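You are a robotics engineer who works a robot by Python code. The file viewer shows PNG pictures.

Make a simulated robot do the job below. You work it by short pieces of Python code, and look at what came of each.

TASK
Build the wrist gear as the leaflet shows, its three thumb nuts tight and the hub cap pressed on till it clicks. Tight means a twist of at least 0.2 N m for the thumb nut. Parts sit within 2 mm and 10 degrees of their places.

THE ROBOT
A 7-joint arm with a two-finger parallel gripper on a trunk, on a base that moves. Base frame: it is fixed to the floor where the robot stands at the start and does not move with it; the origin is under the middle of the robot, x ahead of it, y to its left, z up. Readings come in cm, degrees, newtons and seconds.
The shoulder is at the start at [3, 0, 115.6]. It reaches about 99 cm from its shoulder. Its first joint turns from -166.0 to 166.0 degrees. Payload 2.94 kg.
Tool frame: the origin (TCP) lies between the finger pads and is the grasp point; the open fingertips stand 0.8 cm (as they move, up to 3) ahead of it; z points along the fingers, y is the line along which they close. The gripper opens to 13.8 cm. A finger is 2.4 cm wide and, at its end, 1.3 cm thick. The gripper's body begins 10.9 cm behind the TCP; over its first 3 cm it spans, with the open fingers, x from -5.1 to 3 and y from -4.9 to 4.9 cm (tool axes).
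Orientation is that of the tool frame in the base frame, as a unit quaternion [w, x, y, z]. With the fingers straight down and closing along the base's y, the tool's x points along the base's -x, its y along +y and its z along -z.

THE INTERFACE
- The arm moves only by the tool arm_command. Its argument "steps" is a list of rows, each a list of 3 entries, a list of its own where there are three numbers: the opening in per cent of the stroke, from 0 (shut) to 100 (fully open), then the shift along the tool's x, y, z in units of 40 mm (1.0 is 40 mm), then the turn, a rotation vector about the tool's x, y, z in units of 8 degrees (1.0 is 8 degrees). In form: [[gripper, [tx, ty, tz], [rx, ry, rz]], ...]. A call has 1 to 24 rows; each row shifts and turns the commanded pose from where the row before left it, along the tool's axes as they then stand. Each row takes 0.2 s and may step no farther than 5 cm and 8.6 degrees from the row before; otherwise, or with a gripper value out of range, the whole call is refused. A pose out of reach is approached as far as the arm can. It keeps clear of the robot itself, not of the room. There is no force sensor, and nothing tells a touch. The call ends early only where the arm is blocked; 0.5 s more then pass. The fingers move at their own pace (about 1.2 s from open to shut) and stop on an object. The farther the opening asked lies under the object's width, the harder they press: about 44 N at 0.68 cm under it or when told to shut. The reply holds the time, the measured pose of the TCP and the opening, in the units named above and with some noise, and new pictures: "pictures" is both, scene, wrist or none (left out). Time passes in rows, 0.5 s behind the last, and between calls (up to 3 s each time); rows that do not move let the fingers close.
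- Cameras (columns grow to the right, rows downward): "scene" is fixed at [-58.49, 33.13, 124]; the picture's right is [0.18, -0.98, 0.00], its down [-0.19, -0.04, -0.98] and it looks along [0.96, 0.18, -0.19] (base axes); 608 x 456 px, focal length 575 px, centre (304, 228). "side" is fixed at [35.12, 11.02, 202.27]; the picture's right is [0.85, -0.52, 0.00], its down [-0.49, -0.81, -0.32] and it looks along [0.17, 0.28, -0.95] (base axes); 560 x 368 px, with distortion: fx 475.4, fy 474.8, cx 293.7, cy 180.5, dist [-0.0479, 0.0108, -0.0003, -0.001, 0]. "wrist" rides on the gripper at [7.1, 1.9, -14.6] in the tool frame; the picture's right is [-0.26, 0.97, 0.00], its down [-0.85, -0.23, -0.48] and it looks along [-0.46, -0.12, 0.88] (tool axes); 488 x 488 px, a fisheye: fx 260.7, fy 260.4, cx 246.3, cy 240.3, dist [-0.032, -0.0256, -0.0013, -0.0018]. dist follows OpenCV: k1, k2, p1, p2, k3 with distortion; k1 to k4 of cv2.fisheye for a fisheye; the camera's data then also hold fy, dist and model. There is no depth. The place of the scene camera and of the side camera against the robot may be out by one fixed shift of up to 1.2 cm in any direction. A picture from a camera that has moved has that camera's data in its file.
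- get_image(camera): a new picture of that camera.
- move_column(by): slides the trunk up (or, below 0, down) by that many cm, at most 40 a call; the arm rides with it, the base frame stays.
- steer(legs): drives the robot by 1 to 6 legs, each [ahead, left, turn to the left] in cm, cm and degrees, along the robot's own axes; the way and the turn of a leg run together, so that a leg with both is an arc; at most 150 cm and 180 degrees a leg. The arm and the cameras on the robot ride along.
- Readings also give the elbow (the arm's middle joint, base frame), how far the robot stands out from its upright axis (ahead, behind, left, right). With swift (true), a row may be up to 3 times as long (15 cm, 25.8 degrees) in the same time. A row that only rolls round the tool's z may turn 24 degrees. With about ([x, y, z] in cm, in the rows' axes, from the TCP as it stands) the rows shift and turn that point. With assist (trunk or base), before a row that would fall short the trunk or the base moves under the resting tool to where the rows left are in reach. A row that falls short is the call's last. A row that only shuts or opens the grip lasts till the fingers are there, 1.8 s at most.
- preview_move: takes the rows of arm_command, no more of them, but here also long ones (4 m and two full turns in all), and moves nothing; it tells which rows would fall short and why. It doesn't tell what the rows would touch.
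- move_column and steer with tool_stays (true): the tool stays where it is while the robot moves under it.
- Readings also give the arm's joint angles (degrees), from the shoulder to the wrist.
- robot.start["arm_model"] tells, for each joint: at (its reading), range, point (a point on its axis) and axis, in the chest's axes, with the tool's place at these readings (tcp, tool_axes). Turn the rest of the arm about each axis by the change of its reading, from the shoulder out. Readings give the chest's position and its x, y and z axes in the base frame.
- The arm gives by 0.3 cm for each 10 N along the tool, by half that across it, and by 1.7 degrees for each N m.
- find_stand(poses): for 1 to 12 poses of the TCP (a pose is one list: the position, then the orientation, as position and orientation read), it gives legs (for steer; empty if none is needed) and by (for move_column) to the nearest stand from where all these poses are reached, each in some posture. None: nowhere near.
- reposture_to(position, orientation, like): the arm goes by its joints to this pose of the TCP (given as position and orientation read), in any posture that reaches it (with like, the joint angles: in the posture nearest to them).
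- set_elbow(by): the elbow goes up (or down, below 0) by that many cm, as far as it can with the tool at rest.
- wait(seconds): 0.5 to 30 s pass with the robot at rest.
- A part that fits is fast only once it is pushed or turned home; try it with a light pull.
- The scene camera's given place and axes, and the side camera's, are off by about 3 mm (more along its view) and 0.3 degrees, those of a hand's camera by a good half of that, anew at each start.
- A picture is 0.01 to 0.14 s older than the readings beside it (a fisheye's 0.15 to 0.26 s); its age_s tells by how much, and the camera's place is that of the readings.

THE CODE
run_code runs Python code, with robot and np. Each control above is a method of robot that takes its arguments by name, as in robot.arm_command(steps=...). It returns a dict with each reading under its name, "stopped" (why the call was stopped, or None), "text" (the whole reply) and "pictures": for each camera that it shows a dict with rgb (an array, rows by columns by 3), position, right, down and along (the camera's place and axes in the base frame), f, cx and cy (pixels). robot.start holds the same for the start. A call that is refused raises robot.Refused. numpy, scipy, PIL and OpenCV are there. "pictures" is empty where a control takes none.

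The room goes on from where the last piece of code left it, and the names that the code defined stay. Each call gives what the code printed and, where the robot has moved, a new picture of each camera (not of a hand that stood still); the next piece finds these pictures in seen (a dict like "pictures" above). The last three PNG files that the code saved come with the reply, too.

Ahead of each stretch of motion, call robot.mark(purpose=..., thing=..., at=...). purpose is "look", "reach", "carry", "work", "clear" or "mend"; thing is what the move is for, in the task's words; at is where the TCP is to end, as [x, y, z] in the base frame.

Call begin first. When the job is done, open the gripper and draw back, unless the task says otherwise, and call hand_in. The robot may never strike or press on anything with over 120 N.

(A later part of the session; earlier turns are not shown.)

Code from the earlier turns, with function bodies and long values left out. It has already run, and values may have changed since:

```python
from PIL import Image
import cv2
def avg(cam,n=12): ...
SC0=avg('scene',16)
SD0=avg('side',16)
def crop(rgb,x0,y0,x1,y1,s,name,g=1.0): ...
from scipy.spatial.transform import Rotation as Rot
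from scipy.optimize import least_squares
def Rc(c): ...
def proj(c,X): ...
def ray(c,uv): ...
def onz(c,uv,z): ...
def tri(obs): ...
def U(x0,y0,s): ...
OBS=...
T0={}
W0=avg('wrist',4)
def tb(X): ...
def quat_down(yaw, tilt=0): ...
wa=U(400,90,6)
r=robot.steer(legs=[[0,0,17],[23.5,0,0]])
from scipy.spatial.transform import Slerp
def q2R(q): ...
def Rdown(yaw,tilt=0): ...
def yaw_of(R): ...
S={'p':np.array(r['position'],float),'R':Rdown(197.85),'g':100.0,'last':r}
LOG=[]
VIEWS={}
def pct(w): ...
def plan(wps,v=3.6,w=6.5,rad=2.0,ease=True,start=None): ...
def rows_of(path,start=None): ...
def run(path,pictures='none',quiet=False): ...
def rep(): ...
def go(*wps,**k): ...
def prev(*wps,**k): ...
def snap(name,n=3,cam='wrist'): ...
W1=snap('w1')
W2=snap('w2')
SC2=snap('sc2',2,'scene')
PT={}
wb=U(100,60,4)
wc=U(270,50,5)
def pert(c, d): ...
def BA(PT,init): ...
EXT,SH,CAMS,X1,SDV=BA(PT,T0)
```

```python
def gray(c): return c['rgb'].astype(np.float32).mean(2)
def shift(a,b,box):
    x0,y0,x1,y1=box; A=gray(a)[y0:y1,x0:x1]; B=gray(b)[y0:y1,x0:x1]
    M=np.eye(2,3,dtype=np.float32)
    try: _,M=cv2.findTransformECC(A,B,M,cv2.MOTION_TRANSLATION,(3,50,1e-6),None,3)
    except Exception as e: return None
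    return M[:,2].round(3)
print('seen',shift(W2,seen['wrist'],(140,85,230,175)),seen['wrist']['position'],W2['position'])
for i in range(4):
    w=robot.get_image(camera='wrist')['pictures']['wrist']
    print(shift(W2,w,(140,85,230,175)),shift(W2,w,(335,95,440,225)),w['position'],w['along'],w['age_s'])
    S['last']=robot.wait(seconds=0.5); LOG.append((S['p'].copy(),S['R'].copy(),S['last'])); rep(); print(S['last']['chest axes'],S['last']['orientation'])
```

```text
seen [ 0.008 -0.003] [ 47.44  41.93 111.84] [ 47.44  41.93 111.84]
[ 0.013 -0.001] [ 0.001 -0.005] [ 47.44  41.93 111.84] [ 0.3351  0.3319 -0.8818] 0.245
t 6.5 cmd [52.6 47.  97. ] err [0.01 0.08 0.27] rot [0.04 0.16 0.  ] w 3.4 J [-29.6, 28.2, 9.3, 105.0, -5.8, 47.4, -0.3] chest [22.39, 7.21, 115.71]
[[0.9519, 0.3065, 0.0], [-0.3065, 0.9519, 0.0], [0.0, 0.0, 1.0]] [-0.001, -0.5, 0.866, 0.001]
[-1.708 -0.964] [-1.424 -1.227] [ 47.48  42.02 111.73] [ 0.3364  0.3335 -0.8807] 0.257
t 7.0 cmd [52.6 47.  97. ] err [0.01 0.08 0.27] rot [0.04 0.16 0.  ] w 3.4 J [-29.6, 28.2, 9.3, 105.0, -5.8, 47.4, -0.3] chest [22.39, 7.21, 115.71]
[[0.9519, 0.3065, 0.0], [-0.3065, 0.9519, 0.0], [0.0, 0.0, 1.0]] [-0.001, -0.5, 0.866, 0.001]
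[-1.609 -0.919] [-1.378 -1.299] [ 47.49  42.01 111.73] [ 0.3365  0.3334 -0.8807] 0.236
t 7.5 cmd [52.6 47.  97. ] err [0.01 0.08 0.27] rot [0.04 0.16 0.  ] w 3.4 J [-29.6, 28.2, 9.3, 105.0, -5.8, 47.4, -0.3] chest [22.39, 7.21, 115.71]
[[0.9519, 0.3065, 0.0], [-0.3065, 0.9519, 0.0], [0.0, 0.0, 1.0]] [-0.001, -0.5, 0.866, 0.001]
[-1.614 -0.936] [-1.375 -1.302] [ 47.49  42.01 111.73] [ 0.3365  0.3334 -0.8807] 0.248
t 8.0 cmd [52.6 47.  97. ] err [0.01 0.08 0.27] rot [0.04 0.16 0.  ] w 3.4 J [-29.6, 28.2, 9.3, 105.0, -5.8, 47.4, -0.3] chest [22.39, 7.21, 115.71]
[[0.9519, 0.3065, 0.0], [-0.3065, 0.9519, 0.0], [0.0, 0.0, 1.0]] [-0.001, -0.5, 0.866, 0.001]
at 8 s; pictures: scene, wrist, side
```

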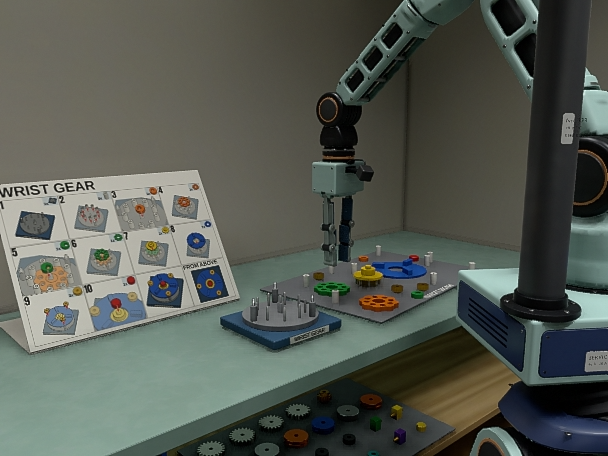

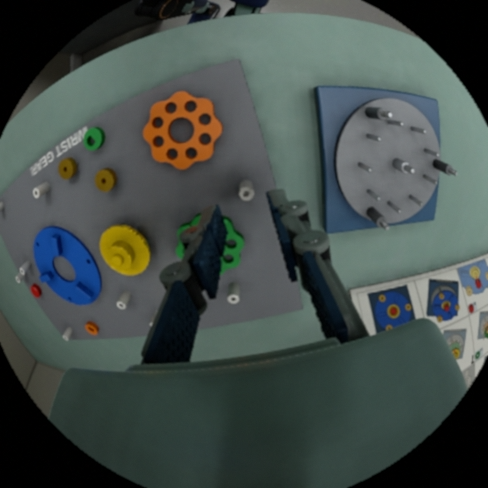

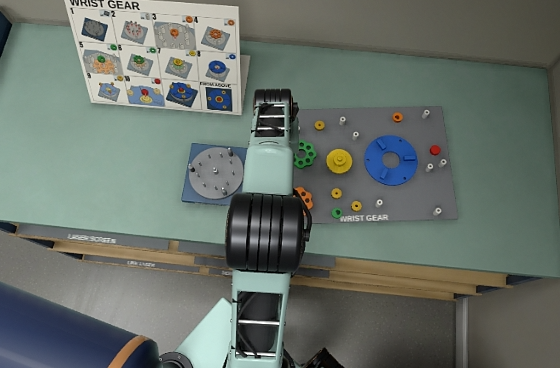

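```python
W2=snap('w2'); SC2=snap('sc2',2,'scene')
def grid(rgb,x0,y0,x1,y1,s,name,g=0.8,pts=None,lines=None,step=10,gain=1.0):
    x0,y0,x1,y1=map(int,(x0,y0,x1,y1))
    a=np.clip(rgb[y0:y1,x0:x1].astype(np.float32)*gain,0,255)
    a=cv2.resize(a,None,fx=s,fy=s,interpolation=cv2.INTER_CUBIC); a=(255*(np.clip(a,0,255)/255)**g).astype(np.uint8).copy()
    f=lambda p:(int(round((p[0]-x0)*s*16)),int(round((p[1]-y0)*s*16)))
    for L in (lines or []):
        col=(255,0,255)
        if isinstance(L,tuple): L,col=L
        for p,q in zip(L[:-1],L[1:]): cv2.line(a,f(p),f(q),col,1,cv2.LINE_AA,4)
    if pts is not None:
        for p in pts: cv2.circle(a,f(p),32,(255,0,0),-1,cv2.LINE_AA,4)
    if name: Image.fromarray(a).save(name)
    return a
grid(W2['rgb'],305,75,465,245,8,'a.png')
grid(W2['rgb'],135,80,315,320,6,'b.png')
grid(W2['rgb'],0,115,160,350,6,'c.png')
```

```text
at 8 s; pictures: a.png, b.png, c.png
```

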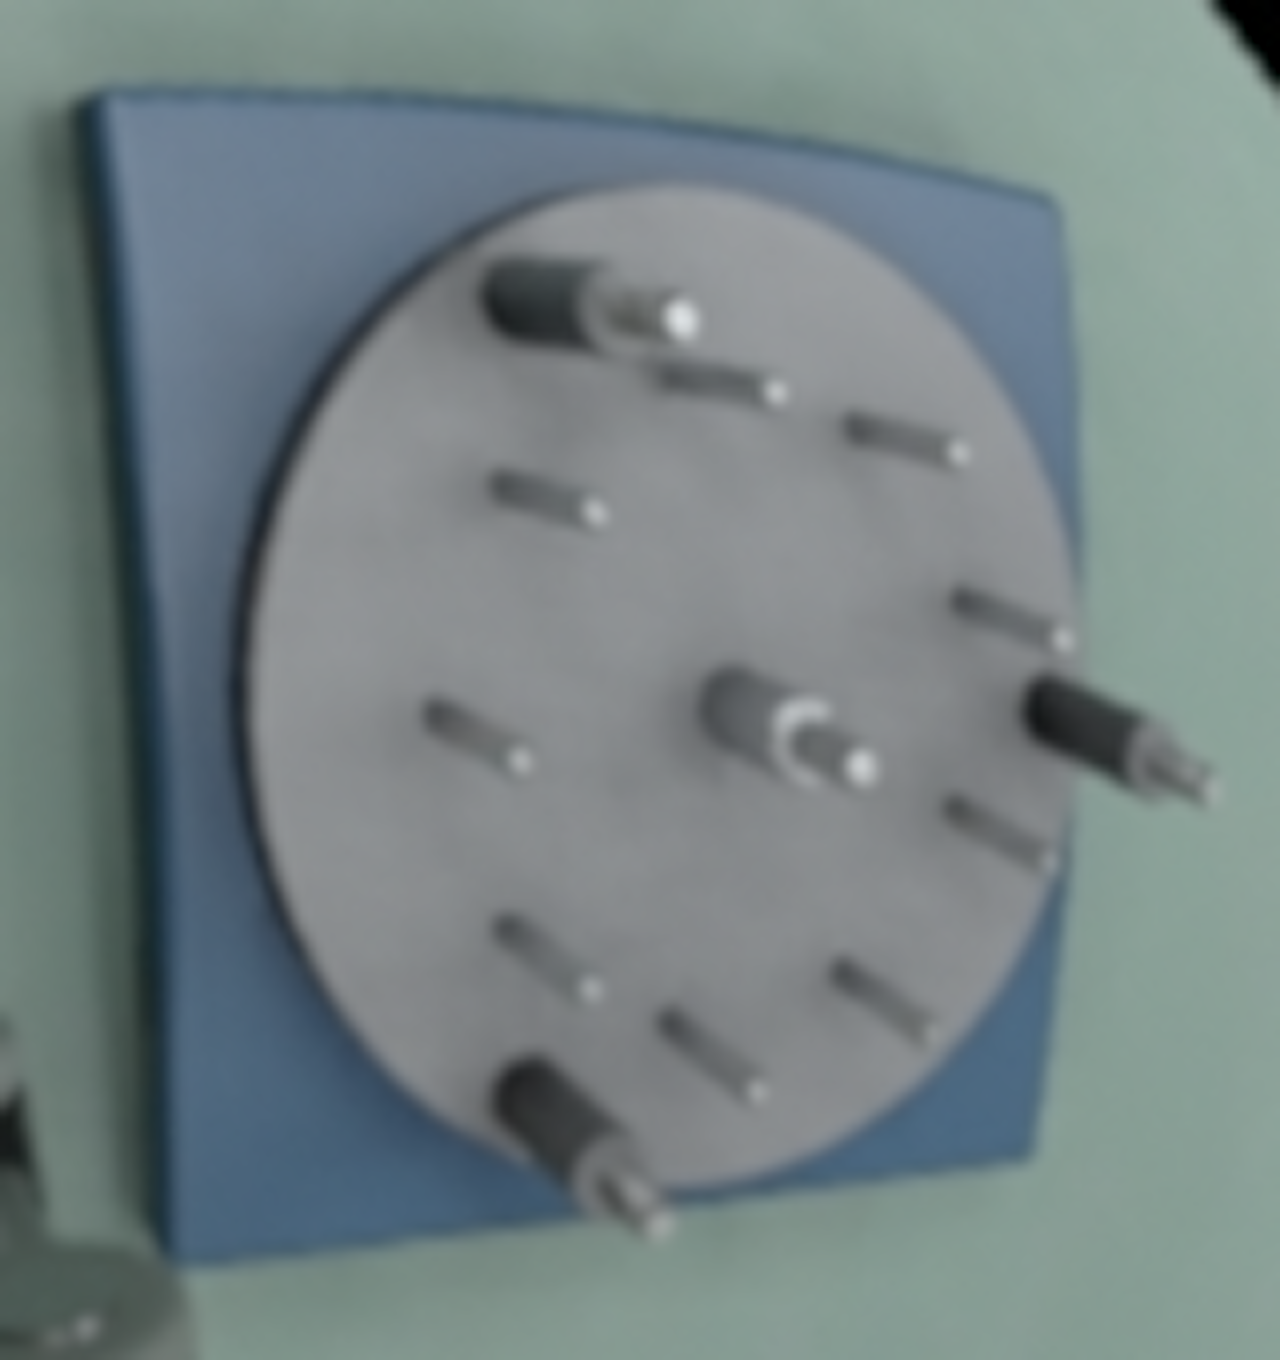

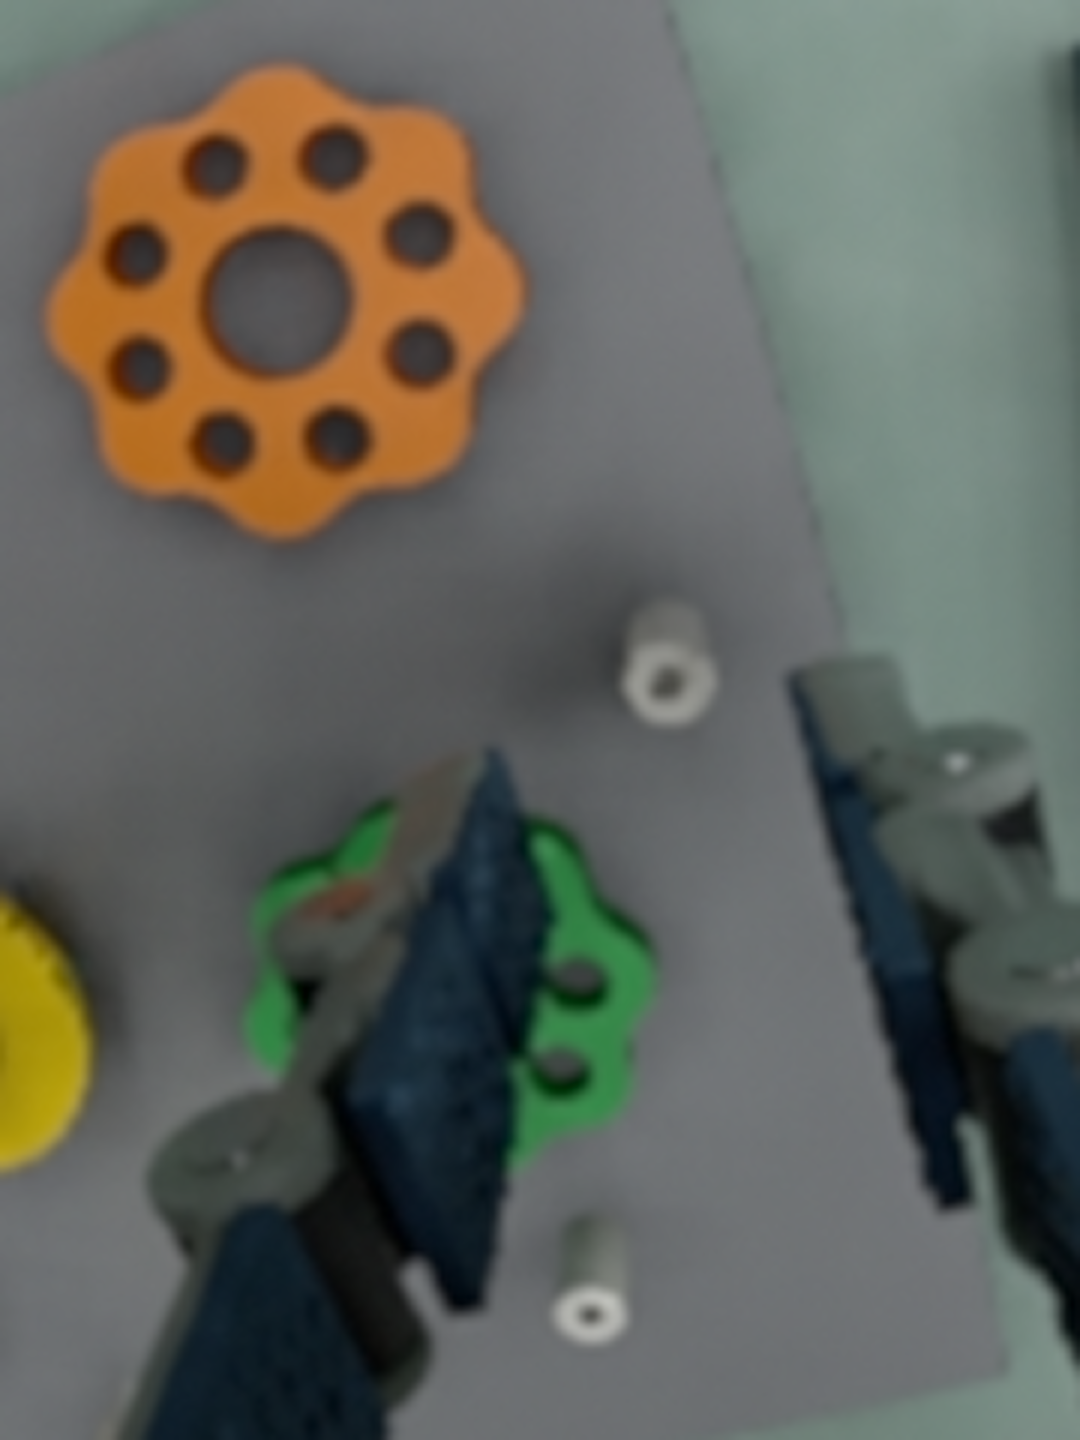

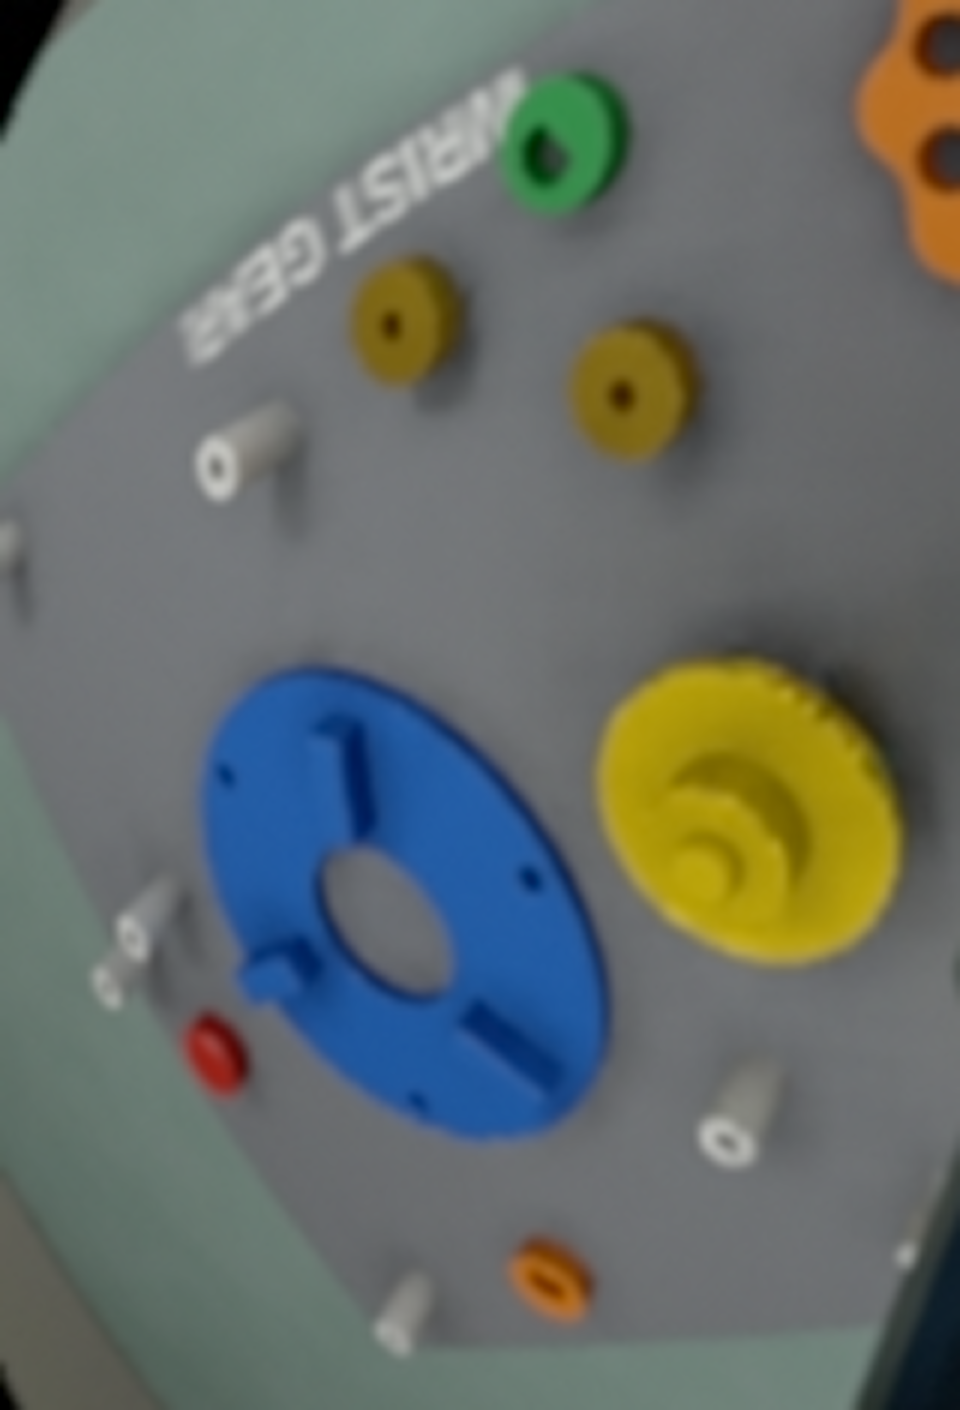

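```python
for key in [k for k in PT if k[0]=='w2']: del PT[key]
A_,B_,C_=U(305,75,8),U(135,80,6),U(0,115,6)
for k,p in {'shaft':A_(862,766),'stC':A_(681,318),'stA':A_(1210,788),'stB':A_(657,1222),'cornerFR':A_(100,97),'cornerFL':A_(1057,200),'cornerBL':A_(1034,1160)}.items(): PT[('w2',k)]=(p,0.6)
for k,p in {'R4':B_(669,683),'R1':B_(591,1314),'od':B_(277,301),'N2':C_(622,394),'N3':C_(392,324),'R8':C_(216,467),'R7':C_(131,937),'R6':C_(107,988),'R3':C_(727,1141),'R5':C_(393,1336),'hubtop':C_(701,876)}.items(): PT[('w2',k)]=(p,0.25 if k!='hubtop' else 0.5)
for v in ('sd','sc','w1'): PT[(v,'hubtop')]=(PT[(v,'hubtop')][0],0.6)
EQ=[['R%d'%i for i in range(1,10)],['N1','N2','N3'],['stA','stB','stC'],['od','gd'],['cornerFL','cornerFR','cornerBL']]
def BA(PT,init,free=('w1',)):
    vs=sorted({v for v,k in PT}); ws=[v for v in vs if v.startswith('w')]; ks=sorted({k for v,k in PT})
    def unpack(x):
        ext=x[:6]; sh=x[6:9]; cams={}; i=9
        for v in vs:
            d=x[i:i+6]; i+=6
            if v in ws: cams[v]=pert(VIEWS[v],ext+d)
            else:
                c=pert(VIEWS[v],d); c['position']=c['position']+sh; cams[v]=c
        return ext,sh,cams,dict(zip(ks,x[i:].reshape(-1,3)))
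    def f(x):
        ext,sh,cams,X=unpack(x); res=[ext/np.array([.17,.17,.25,.17,.17,.17]),sh/0.7]
        for j,v in enumerate(vs):
            d=x[9+6*j:15+6*j]; res.append(d/(np.array([.05,.05,.05,.08,.08,.08])*(8 if v in free else 1) if v in ws else np.array([.3,.3,.5,.3,.3,.3])))
        for v in vs:
            kk=[k for (vv,k) in PT if vv==v]
            res.append(((proj(cams[v],[X[k] for k in kk])-np.array([PT[(v,k)][0] for k in kk]))/np.array([PT[(v,k)][1] for k in kk])[:,None]).ravel())
        for g in EQ:
            z=np.array([X[k][2] for k in g]); res.append((z-z.mean())/0.01)
        return np.concatenate(res)
    x0=np.r_[np.zeros(9+6*len(vs)),np.ravel([init[k] for k in ks])]
    s=least_squares(f,x0,loss='soft_l1',f_scale=3)
    cov=np.linalg.inv(s.jac.T@s.jac); sd=np.sqrt(np.diag(cov))
    print('cost',2*s.cost,len(s.fun)-len(x0),'ext',s.x[:6].round(2),sd[:6].round(2),'sh',s.x[6:9].round(2))
    for j,v in enumerate(vs): print(v,s.x[9+6*j:15+6*j].round(2))
    return unpack(s.x)+(dict(zip(ks,sd[9+6*len(vs):].reshape(-1,3))),)
EXT,SH,CAMS,X1,SDV=BA(PT,T0)
for k in X1: print(k,X1[k].round(2),SDV[k].round(2),{v:(proj(CAMS[v],X1[k])[0]-PT[(v,kk)][0]).round(1).tolist() for v,kk in PT if kk==k})
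# finger corners in tool frame
p0=np.array(S['last']['position']); R0=q2R(S['last']['orientation'])
for c in (W2,CAMS['w2']):
    o=R0.T@(c['position']-p0); print('cam in tool',o.round(2),(Rc(c)@R0).round(4).tolist())
    for uv in (B_(491,748),B_(789,678),B_(556,915),B_(892,655)):
        d=R0.T@ray(c,uv)[0]; print([ (o+d*(z-o[2])/d[2]).round(2).tolist() for z in (2.5,3.0)])
```

```text
cost 43.58988561442365 127 ext [ 0.05  0.03 -0.   -0.17  0.05  0.15] [0.14 0.15 0.23 0.12 0.1  0.11] sh [-0.16 -0.23 -0.25]
sc [-0.    0.08  0.11 -0.02 -0.15 -0.05]
sd [-0.02  0.05 -0.16 -0.22 -0.08 -0.05]
w0 [ 0.01  0.02 -0.01 -0.04  0.02  0.05]
w1 [-0.37 -1.29 -0.58 -0.06 -0.02 -0.14]
w2 [ 0.   -0.    0.02  0.   -0.01 -0.02]
N1 [68.97 53.56 87.29] [0.23 0.2  0.26] {'sd': [0.1, -0.0], 'sc': [0.1, 0.2], 'w1': [0.2, -0.0]}
N2 [62.47 35.3  87.29] [0.2  0.16 0.26] {'sd': [-0.0, -0.0], 'sc': [0.1, 0.1], 'w1': [-0.3, -0.2], 'w0': [0.3, 0.0], 'w2': [0.1, 0.1]}
N3 [64.9  29.9  87.29] [0.21 0.16 0.26] {'sd': [-0.1, -0.0], 'sc': [-0.1, -0.0], 'w1': [-0.2, -0.3], 'w0': [0.3, 0.1], 'w2': [-0.1, 0.1]}
R1 [63.08 55.42 88.46] [0.21 0.19 0.26] {'sd': [0.1, 0.1], 'sc': [0.0, -0.1], 'w1': [-0.0, 0.2], 'w2': [0.1, -0.0]}
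R2 [74.74 51.39 88.46] [0.25 0.2  0.26] {'sd': [-0.1, 0.0], 'sc': [-0.1, -0.0], 'w1': [-0.2, 0.0]}
R3 [75.34 45.95 88.46] [0.25 0.19 0.26] {'sd': [0.1, 0.1], 'sc': [0.1, 0.0], 'w1': [0.0, -0.1], 'w2': [0.1, 0.1]}
R4 [52.87 47.48 88.46] [0.18 0.16 0.26] {'sd': [0.0, -0.1], 'sc': [0.0, 0.0], 'w1': [-0.3, 0.1], 'w2': [0.0, -0.0]}
R5 [95.07 41.41 88.46] [0.33 0.21 0.26] {'sd': [-0.1, 0.1], 'sc': [-0.1, -0.1], 'w2': [-0.1, 0.1]}
R6 [90.34 27.77 88.46] [0.3  0.2  0.26] {'sd': [0.2, 0.0], 'sc': [-0.1, -0.1], 'w1': [0.4, 0.1], 'w2': [-0.1, -0.2]}
R7 [86.65 28.57 88.46] [0.29 0.19 0.26] {'sd': [0.0, -0.0], 'sc': [0.0, 0.1], 'w1': [-0.0, 0.1], 'w2': [0.1, -0.1]}
R8 [70.08 27.48 88.46] [0.22 0.17 0.26] {'sd': [-0.0, -0.0], 'sc': [-0.0, -0.1], 'w1': [-0.1, -0.1], 'w2': [0.0, 0.0]}
R9 [81.35 18.06 88.46] [0.27 0.19 0.26] {'sd': [0.0, -0.0], 'sc': [-0.0, -0.1], 'w1': [-0.0, -0.1]}
cap [91.23 31.84 86.97] [0.32 0.2  0.29] {'sd': [-0.1, 0.1], 'sc': [-0.1, 0.0], 'w1': [-0.0, 0.1], 'w0': [-0.1, 0.2]}
cornerBL [37.59 66.81 86.92] [0.18 0.21 0.27] {'sd': [0.1, -0.4], 'sc': [-0.2, -0.3], 'w2': [-0.1, -0.4]}
cornerFL [28.14 54.26 86.92] [0.17 0.17 0.27] {'sd': [-0.1, 0.2], 'sc': [-0.1, 0.2], 'w2': [-0.2, 0.1]}
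cornerFR [40.67 44.77 86.92] [0.17 0.15 0.27] {'sd': [-0.4, 0.3], 'sc': [-0.1, -0.6], 'w2': [-0.1, 0.1]}
cover [79.85 35.86 86.46] [0.31 0.21 0.33] {'sd': [-0.2, -0.3], 'sc': [0.6, 0.2]}
gd [60.59 49.29 86.87] [0.21 0.18 0.27] {'sd': [0.0, 0.1], 'sc': [-0.0, 0.1], 'w1': [0.1, 0.1]}
ge [59.89 31.07 86.81] [0.2  0.16 0.27] {'sd': [0.1, 0.0], 'sc': [-0.0, 0.1], 'w1': [0.1, -0.1], 'w0': [0.0, 0.3]}
hubtop [67.56 42.01 90.07] [0.24 0.17 0.28] {'sd': [0.1, -0.2], 'sc': [0.1, 0.4], 'w1': [1.1, 0.7], 'w2': [-0.0, -0.4]}
matFR [85.33 13.78 85.76] [0.33 0.22 0.34] {'sd': [-0.0, -0.1], 'sc': [0.2, 0.0]}
od [52.88 38.72 86.87] [0.18 0.15 0.27] {'sd': [0.0, -0.1], 'sc': [0.0, 0.1], 'w1': [0.1, 0.0], 'w0': [-0.2, -0.1], 'w2': [-0.0, -0.1]}
oe [88.35 44.83 86.91] [0.31 0.21 0.29] {'sd': [-0.0, -0.1], 'sc': [0.1, -0.0], 'w0': [-0.1, -0.1]}
shaft [39.09 55.75 91.29] [0.17 0.18 0.27] {'sd': [-0.0, -0.2], 'sc': [0.4, 0.2], 'w2': [0.1, 0.0]}
stA [34.28 59.49 92.01] [0.17 0.18 0.26] {'sd': [-0.1, 0.2], 'sc': [0.1, 0.1], 'w2': [-0.1, 0.2]}
stB [44.75 58.1  92.  ] [0.17 0.19 0.26] {'sd': [0.0, 0.1], 'sc': [0.0, -0.3], 'w2': [0.1, 0.0]}
stC [38.33 49.74 92.01] [0.17 0.16 0.26] {'sd': [-0.0, 0.2], 'sc': [-0.2, -0.1], 'w2': [-0.1, 0.0]}
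cam in tool [  6.96   1.94 -14.44] [[-0.2628, 0.9648, 0.0027], [-0.8495, -0.2299, -0.4749], [-0.4576, -0.1271, 0.88]]
[[1.41, -1.75, 2.5], [1.24, -1.85, 3.0]]
[[1.33, 1.78, 2.5], [1.16, 1.78, 3.0]]
[[-0.87, -1.65, 2.5], [-1.1, -1.75, 3.0]]
[[1.31, 2.99, 2.5], [1.14, 3.02, 3.0]]
cam in tool [  6.93   1.98 -14.44] [[-0.2644, 0.9644, 0.0011], [-0.8475, -0.2318, -0.4775], [-0.4603, -0.1272, 0.8786]]
[[1.32, -1.7, 2.5], [1.15, -1.81, 3.0]]
[[1.23, 1.83, 2.5], [1.06, 1.82, 3.0]]
[[-0.96, -1.61, 2.5], [-1.2, -1.72, 3.0]]
[[1.21, 3.03, 2.5], [1.04, 3.07, 3.0]]
at 8 s; pictures: none, as the robot has not moved
```

```python
tips=np.array([A_(*p) for p in [(596,511),(777,391),(959,452),(1063,638),(1049,860),(932,1033),(757,1089),(591,988),(520,760)]])
feet=np.array([A_(*p) for p in [(505,488),(670,375),(858,428),(964,601),(957,807),(845,971),(671,1022),(510,928),(438,715)]])
GC=np.mean([X1[k][:2] for k in ('stA','stB','stC')],0)
for P_ in (tips,feet):
    def f(x):
        a=np.radians(x[1]-40*np.arange(9)); return (proj(CAMS['w2'],np.c_[GC[0]+x[0]*np.cos(a),GC[1]+x[0]*np.sin(a),np.full(9,x[2])])-P_).ravel()
    s=least_squares(f,[4.2,-70,90]); print(s.x,np.std(s.fun))
def circ(c,r,z,n=48,a0=0,a1=360):
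    a=np.radians(np.linspace(a0,a1,n+1)); return np.c_[c[0]+r*np.cos(a),c[1]+r*np.sin(a),np.full(n+1,z)]
cs=CAMS['sc']
def fbox(p,R,w,zt,sgn,h=3.0):
    pts=np.array([[1.15,0,zt],[-1.15,0,zt],[-1.15,1.25,zt],[1.15,1.25,zt],[1.15,0,zt],[1.15,0,zt-h],[-1.15,0,zt-h],[-1.15,0,zt]]); pts[:,1]=sgn*(pts[:,1]+w/2); return p+pts@R.T
L=[proj(cs,fbox(p0,R0,3.4,2.8,s_)) for s_ in (1,-1)]+[proj(cs,circ(X1['R4'],0.7,z)) for z in (88.46,85.96)]
grid(SC2['rgb'],312,235,362,312,16,'a.png',lines=L)
def basemodel(c,GC,th,zp=87.8):
    L=[circ(GC,7.0,zp),circ(GC,7.0,86.95)]
    a=np.radians(th+45+90*np.arange(5)); sq=np.c_[GC[0]+7.85*2**.5*np.cos(a),GC[1]+7.85*2**.5*np.sin(a),np.full(5,86.95)]
    L.append(np.concatenate([np.linspace(sq[i],sq[i+1],10) for i in range(4)]))
    for k in range(3):
        a=np.radians(th+60+120*k); q=GC+6.1*np.array([np.cos(a),np.sin(a)]); L+=[circ(q,.55,zp),circ(q,.55,90.6),circ(q,.25,92)]
    L+=[circ(GC,.55,zp),circ(GC,.55,89.6),circ(GC,.25,91.3)]
    return [proj(c,l) for l in L]
grid(W2['rgb'],305,75,465,245,8,'b.png',lines=basemodel(CAMS['w2'],GC,-37.4))
grid(SC0['rgb'],215,275,345,355,11,'c.png',lines=basemodel(cs,GC,-37.4))
```

```text
[  4.49251303 -77.4109421   90.46245755] 0.20720812576876768
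[  4.49877215 -77.08110263  88.07118807] 0.23395050973881762
at 8 s; pictures: a.png, b.png, c.png
```

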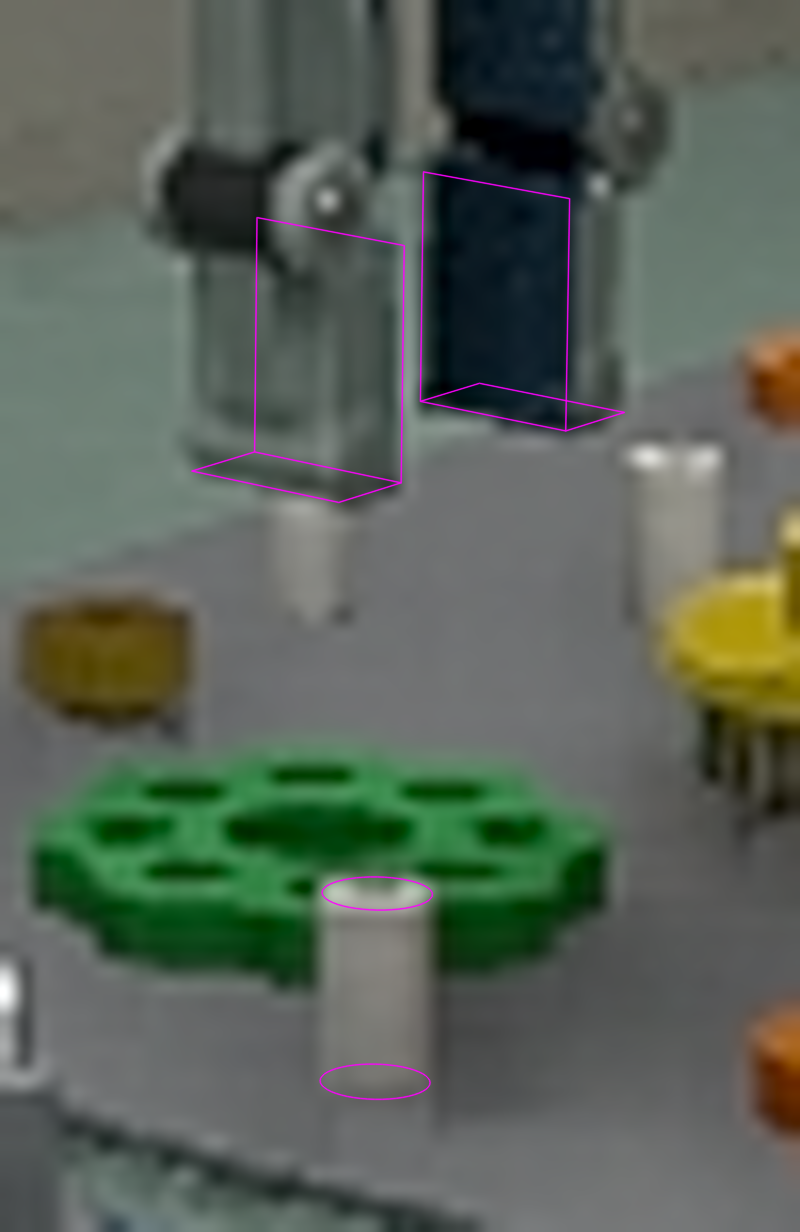

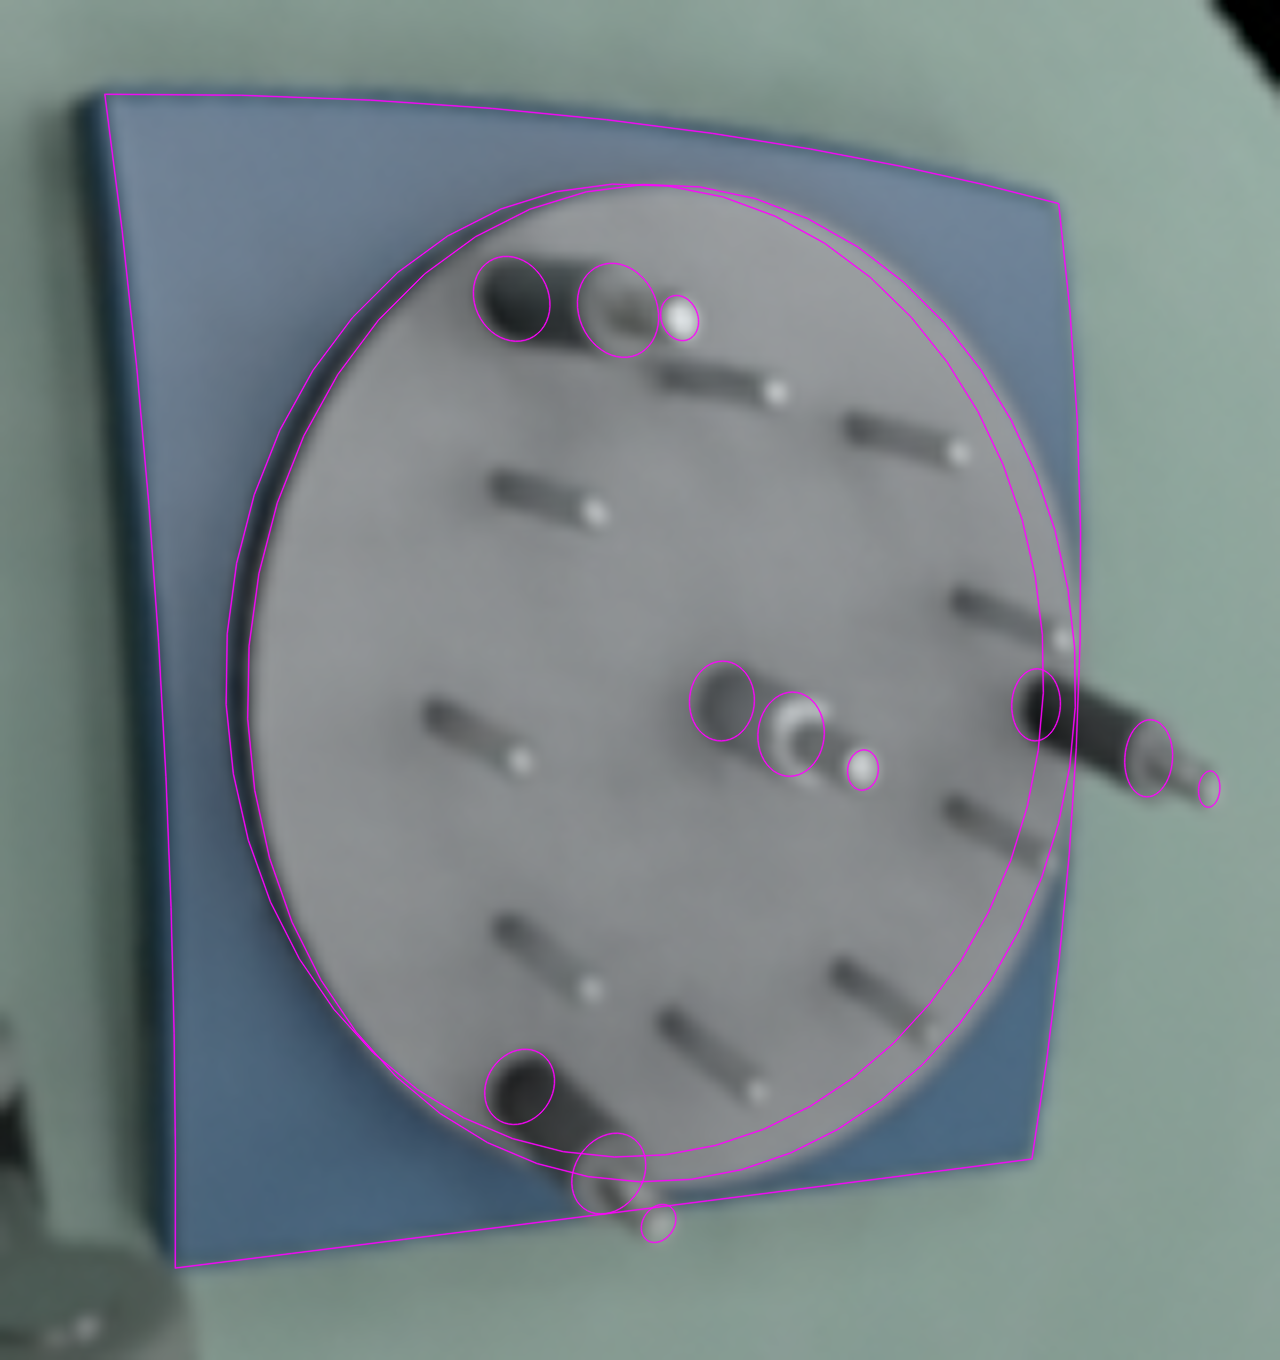

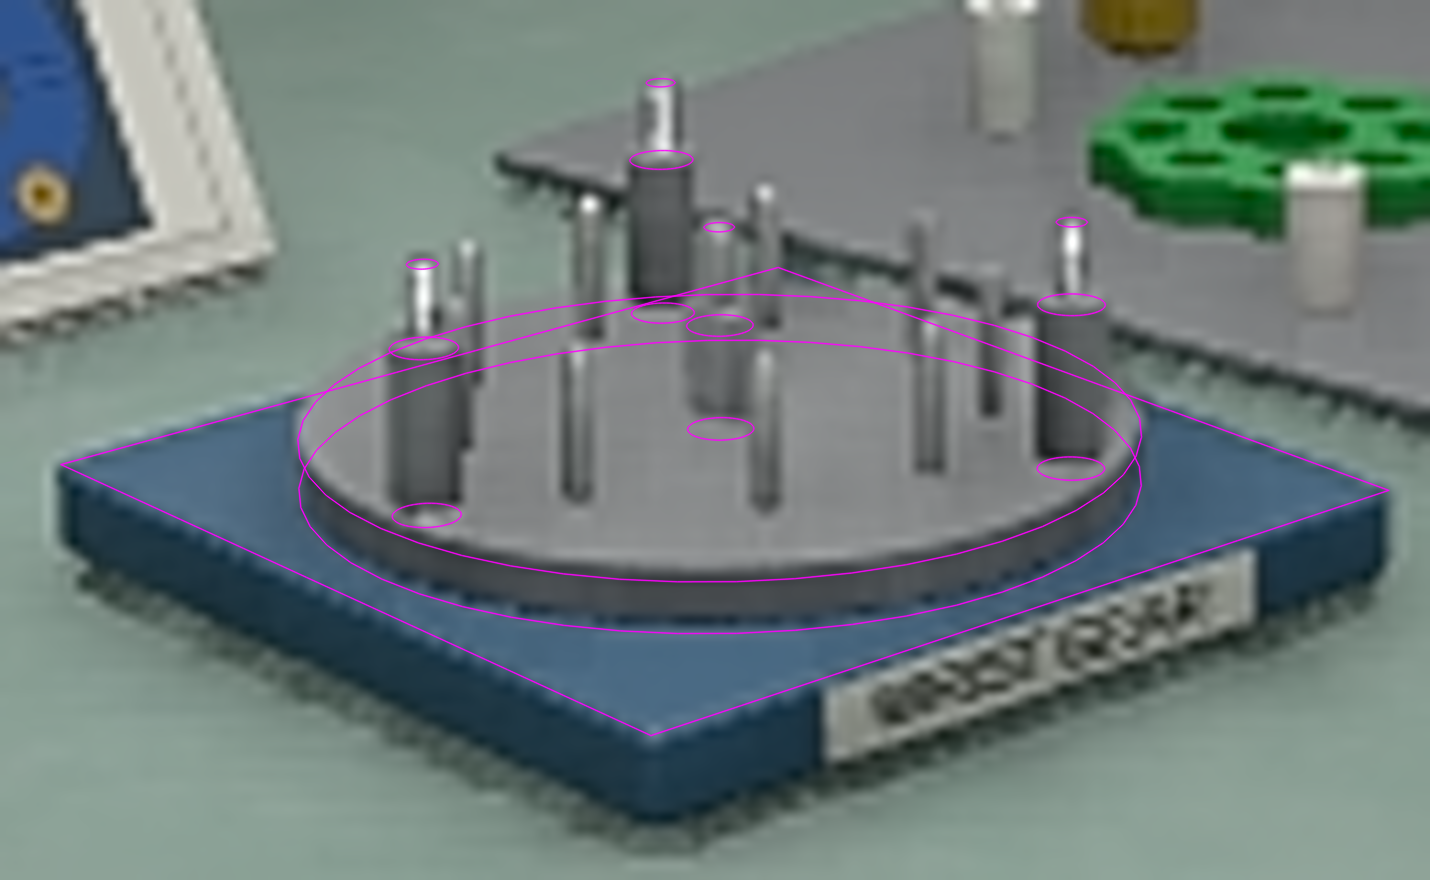

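```python
TH=-37.3
def pol(r,a): a=np.radians(a); return np.array([r*np.cos(a),r*np.sin(a)])
PIN=[GC+pol(4.5,TH+40*k) for k in range(9)]; STUD=[GC+pol(6.1,TH+60+120*k) for k in range(3)]
def fclear(c,yaw,obst,y0=0.7,y1=2.25,hx=1.2):
    R=Rdown(yaw)[:2,:2]; m=9
    for q,r_ in obst:
        l=R.T@(q-c); dx=max(abs(l[0])-hx,0); dy=max(abs(l[1])-y1,y0-abs(l[1]),0); m=min(m,np.hypot(dx,dy)-r_)
    return m
yaws=np.arange(180,331,10); print('   ',' '.join('%5d'%y for y in yaws))
for k in range(9):
    ob=[(s_,0.55) for s_ in STUD]+[(PIN[j],0.7) for j in range(9) if j!=k]
    print(k,'R',' '.join('%5.2f'%fclear(PIN[k],y,ob) for y in yaws))
    ob=[(s_,0.55) for s_ in STUD]+[(PIN[j],0.25) for j in range(9) if j!=k]
    print(k,'p',' '.join('%5.2f'%fclear(PIN[k],y,ob) for y in yaws))
# obstacles on the mat
RAD={'od':3.9,'gd':3.9,'N1':1.25,'N2':1.25,'N3':1.25,'hubtop':3.1,'oe':1.2,'ge':1.2,'cap':1.2,'cover':7.0}
RAD.update({'R%d'%i:0.7 for i in range(1,10)})
sho=np.array([25.25,8.13])
for i in range(1,10):
    k='R%d'%i; ob=[(X1[j][:2],RAD[j]) for j in RAD if j!=k]; d=sho-X1[k][:2]
    print(k,round(np.linalg.norm(d),1),round(np.degrees(np.arctan2(d[1],d[0]))%360),' '.join('%5.2f'%fclear(X1[k][:2],y,ob,0.7,2.7) for y in yaws))
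```

```text
180   190   200   210   220   230   240   250   260   270   280   290   300   310   320   330
0 R -0.01 -0.17 -0.01  0.36  0.69  0.94  0.84  0.55  0.19 -0.13 -0.11  0.05  0.12 -0.13 -0.11 -0.17
0 p  0.44  0.28  0.44  0.81  1.14  1.39  1.29  1.00  0.64  0.32  0.34  0.50  0.57  0.32  0.34  0.28
1 R -0.55 -0.26 -0.01  0.10 -0.01 -0.17 -0.01  0.36  0.56  0.39  0.16 -0.12 -0.46 -0.55 -0.43 -0.38
1 p -0.55 -0.26  0.05  0.30  0.44  0.28  0.44  0.71  0.56  0.39  0.16 -0.12 -0.46 -0.55 -0.43 -0.38
2 R -0.11  0.05  0.12 -0.13 -0.42 -0.55 -0.44 -0.38 -0.39 -0.48 -0.55 -0.30  0.01  0.28  0.48  0.55
2 p  0.34  0.41  0.19 -0.09 -0.42 -0.55 -0.44 -0.38 -0.39 -0.48 -0.55 -0.30  0.01  0.28  0.48  0.62
3 R  0.84  0.55  0.19 -0.13 -0.11  0.05  0.12 -0.13 -0.11 -0.17 -0.01  0.10 -0.01 -0.17 -0.01  0.36
3 p  1.29  1.00  0.64  0.32  0.34  0.50  0.57  0.32  0.34  0.28  0.44  0.55  0.44  0.28  0.44  0.81
4 R -0.01  0.36  0.56  0.39  0.16 -0.12 -0.46 -0.55 -0.43 -0.38 -0.40 -0.49 -0.55 -0.26 -0.01  0.10
4 p  0.44  0.71  0.56  0.39  0.16 -0.12 -0.46 -0.55 -0.43 -0.38 -0.40 -0.49 -0.55 -0.26  0.05  0.30
5 R -0.44 -0.38 -0.39 -0.48 -0.55 -0.30  0.01  0.28  0.48  0.55  0.19 -0.13 -0.11  0.05  0.12 -0.13
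5 p -0.44 -0.38 -0.39 -0.48 -0.55 -0.30  0.01  0.28  0.48  0.62  0.64  0.32  0.34  0.41  0.19 -0.09
6 R  0.12 -0.13 -0.11 -0.17 -0.01  0.10 -0.01 -0.17 -0.01  0.36  0.69  0.94  0.84  0.55  0.19 -0.13
6 p  0.57  0.32  0.34  0.28  0.44  0.55  0.44  0.28  0.44  0.81  1.14  1.39  1.29  1.00  0.64  0.32
7 R -0.46 -0.55 -0.43 -0.38 -0.40 -0.49 -0.55 -0.26 -0.01  0.10 -0.01 -0.17 -0.01  0.36  0.56  0.39
7 p -0.46 -0.55 -0.43 -0.38 -0.40 -0.49 -0.55 -0.26  0.05  0.30  0.44  0.28  0.44  0.71  0.56  0.39
8 R  0.01  0.28  0.48  0.55  0.19 -0.13 -0.11  0.05  0.12 -0.13 -0.42 -0.55 -0.44 -0.38 -0.39 -0.48
8 p  0.01  0.28  0.48  0.62  0.64  0.32  0.34  0.41  0.19 -0.09 -0.42 -0.55 -0.44 -0.38 -0.39 -0.48
R1 60.6 231 -0.24 -0.18  0.02  0.35  0.76  1.20  1.45  1.53  1.37  1.03  0.58  0.20 -0.08 -0.23 -0.21 -0.05
R2 65.7 221  2.04  2.06  1.92  1.82  1.91  1.98  2.13  2.22  2.11  1.97  2.00  2.19  2.51  2.67  2.26  1.96
R3 62.8 217  1.10  1.16  1.33  1.30  1.14  1.10  1.19  1.39  1.69  2.08  2.52  2.83  2.80  2.44  2.00  1.63
R4 48.1 235  2.15  2.03  1.91  1.92  2.04  1.64  1.33  1.13  1.07  1.15  1.31  1.27  1.11  1.07  1.18  1.42
R5 77.3 205  4.37  3.96  3.64  3.44  3.38  3.47  3.63  3.58  3.42  3.39  3.51  3.75  4.11  4.54  4.94  5.13
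R6 68.0 197  0.17  0.01  0.11  0.45  0.45  0.15  0.19  0.34  0.37  0.29  0.13  0.25  0.64  0.27  0.03  0.07
R7 64.7 198  0.24  0.07  0.02  0.09  0.26  0.15  0.05  0.02  0.12  0.29  0.13  0.25  0.64  1.08  1.44  1.34
R8 48.8 203  2.73  2.28  1.89  1.62  1.51  1.58  1.74  1.74  1.58  1.51  1.62  1.89  2.28  2.73  3.04  2.93
R9 57.0 190  8.10  8.09  7.95  7.91  7.97  8.14  8.41  8.76  9.00  8.96  8.60  8.33  8.16  8.11  8.14  7.97
at 8 s; pictures: none, as the robot has not moved
```

```python
_plan0=plan
def plan(wps,v=3.6,w=6.5,ease=True,start=None,k0=1.6):
    st=start or S
    P=[st['p']]+[np.asarray(a[0],float) for a in wps]; Rs=[st['R']]+[a[1] for a in wps]; G=[a[2] for a in wps]
    vs=[a[3] if len(a)>3 else v for a in wps]
    T=[0]
    for i in range(len(wps)):
        rv=Rot.from_matrix(Rs[i].T@Rs[i+1]).magnitude()
        T.append(T[-1]+max(np.linalg.norm(P[i+1]-P[i])/vs[i],np.degrees(rv)/w,1e-3))
    T=np.array(T); P=np.array(P); sl=Slerp(T,Rot.from_matrix(np.array(Rs)))
    k=k0 if (ease and T[-1]>1.0) else 0.0
    n=max(1,int(np.ceil(T[-1]+k-1e-6))); tt=np.arange(1,n+1)*(T[-1]+k)/n
    out=[]
    for t in tt:
        ts=np.clip(t-np.linspace(0,k,15),0,T[-1])
        p=np.array([np.interp(ts,T,P[:,j]).mean() for j in range(3)])
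        i=int(np.clip(np.searchsorted(T,ts[-1]+1e-9)-1,0,len(G)-1))
        out.append((p,sl(ts).mean().as_matrix(),float(G[i])))
    out[-1]=(P[-1].copy(),Rs[-1].copy(),float(G[-1]))
    return out
def hold(g,n=1,at=None):
    at=at or (S['p'],S['R'],0); return [(at[0].copy(),at[1].copy(),g)]*n
def settle():
    S['last']=robot.wait(seconds=0.5); LOG.append((S['p'].copy(),S['R'].copy(),S['last']))
S['p']=S['p']+np.array([0.0,0.09,0.25]); LOG0=len(LOG)
robot.mark(purpose='reach',thing='roller 1',at=[52.87,47.48,90.0])
Y=Rdown(239)
go(([52.87,47.48,93],Y,pct(3.4),2.5),([52.87,47.48,90.0],Y,pct(3.4),1.6))
run(hold(pct(1.05)))
W3=snap('w3'); SC3=snap('sc3',2,'scene')
c3=pert(W3,EXT)
grid(W3['rgb'],190,160,320,290,9,'a.png',lines=[proj(c3,circ(X1['R4'],0.7,z)) for z in (88.46,85.96)])
grid(SC3['rgb'],312,255,362,312,16,'b.png',lines=[proj(cs,circ(X1['R4'],0.7,z)) for z in (88.46,85.96)]+[proj(cs,fbox(np.array(S['last']['position']),S['R'],1.4,2.8,s_)) for s_ in (1,-1)])
```

```text
t 9.5 cmd [52.87 47.48 90.  ] err [-0.28 -0.22 -0.14] rot [-0.17  0.3  -0.08] w 3.4 J [-30.8, 36.3, 7.9, 106.3, -7.3, 38.2, 1.9] chest [22.39, 7.2, 115.71]
t 10.6 cmd [52.87 47.48 90.  ] err [-0.26 -0.22 -0.14] rot [-0.17  0.3  -0.08] w 1.36 J [-30.8, 36.3, 7.9, 106.3, -7.3, 38.2, 1.9] chest [22.39, 7.21, 115.71]
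at 11 s; pictures: scene, wrist, side, a.png, b.png
```

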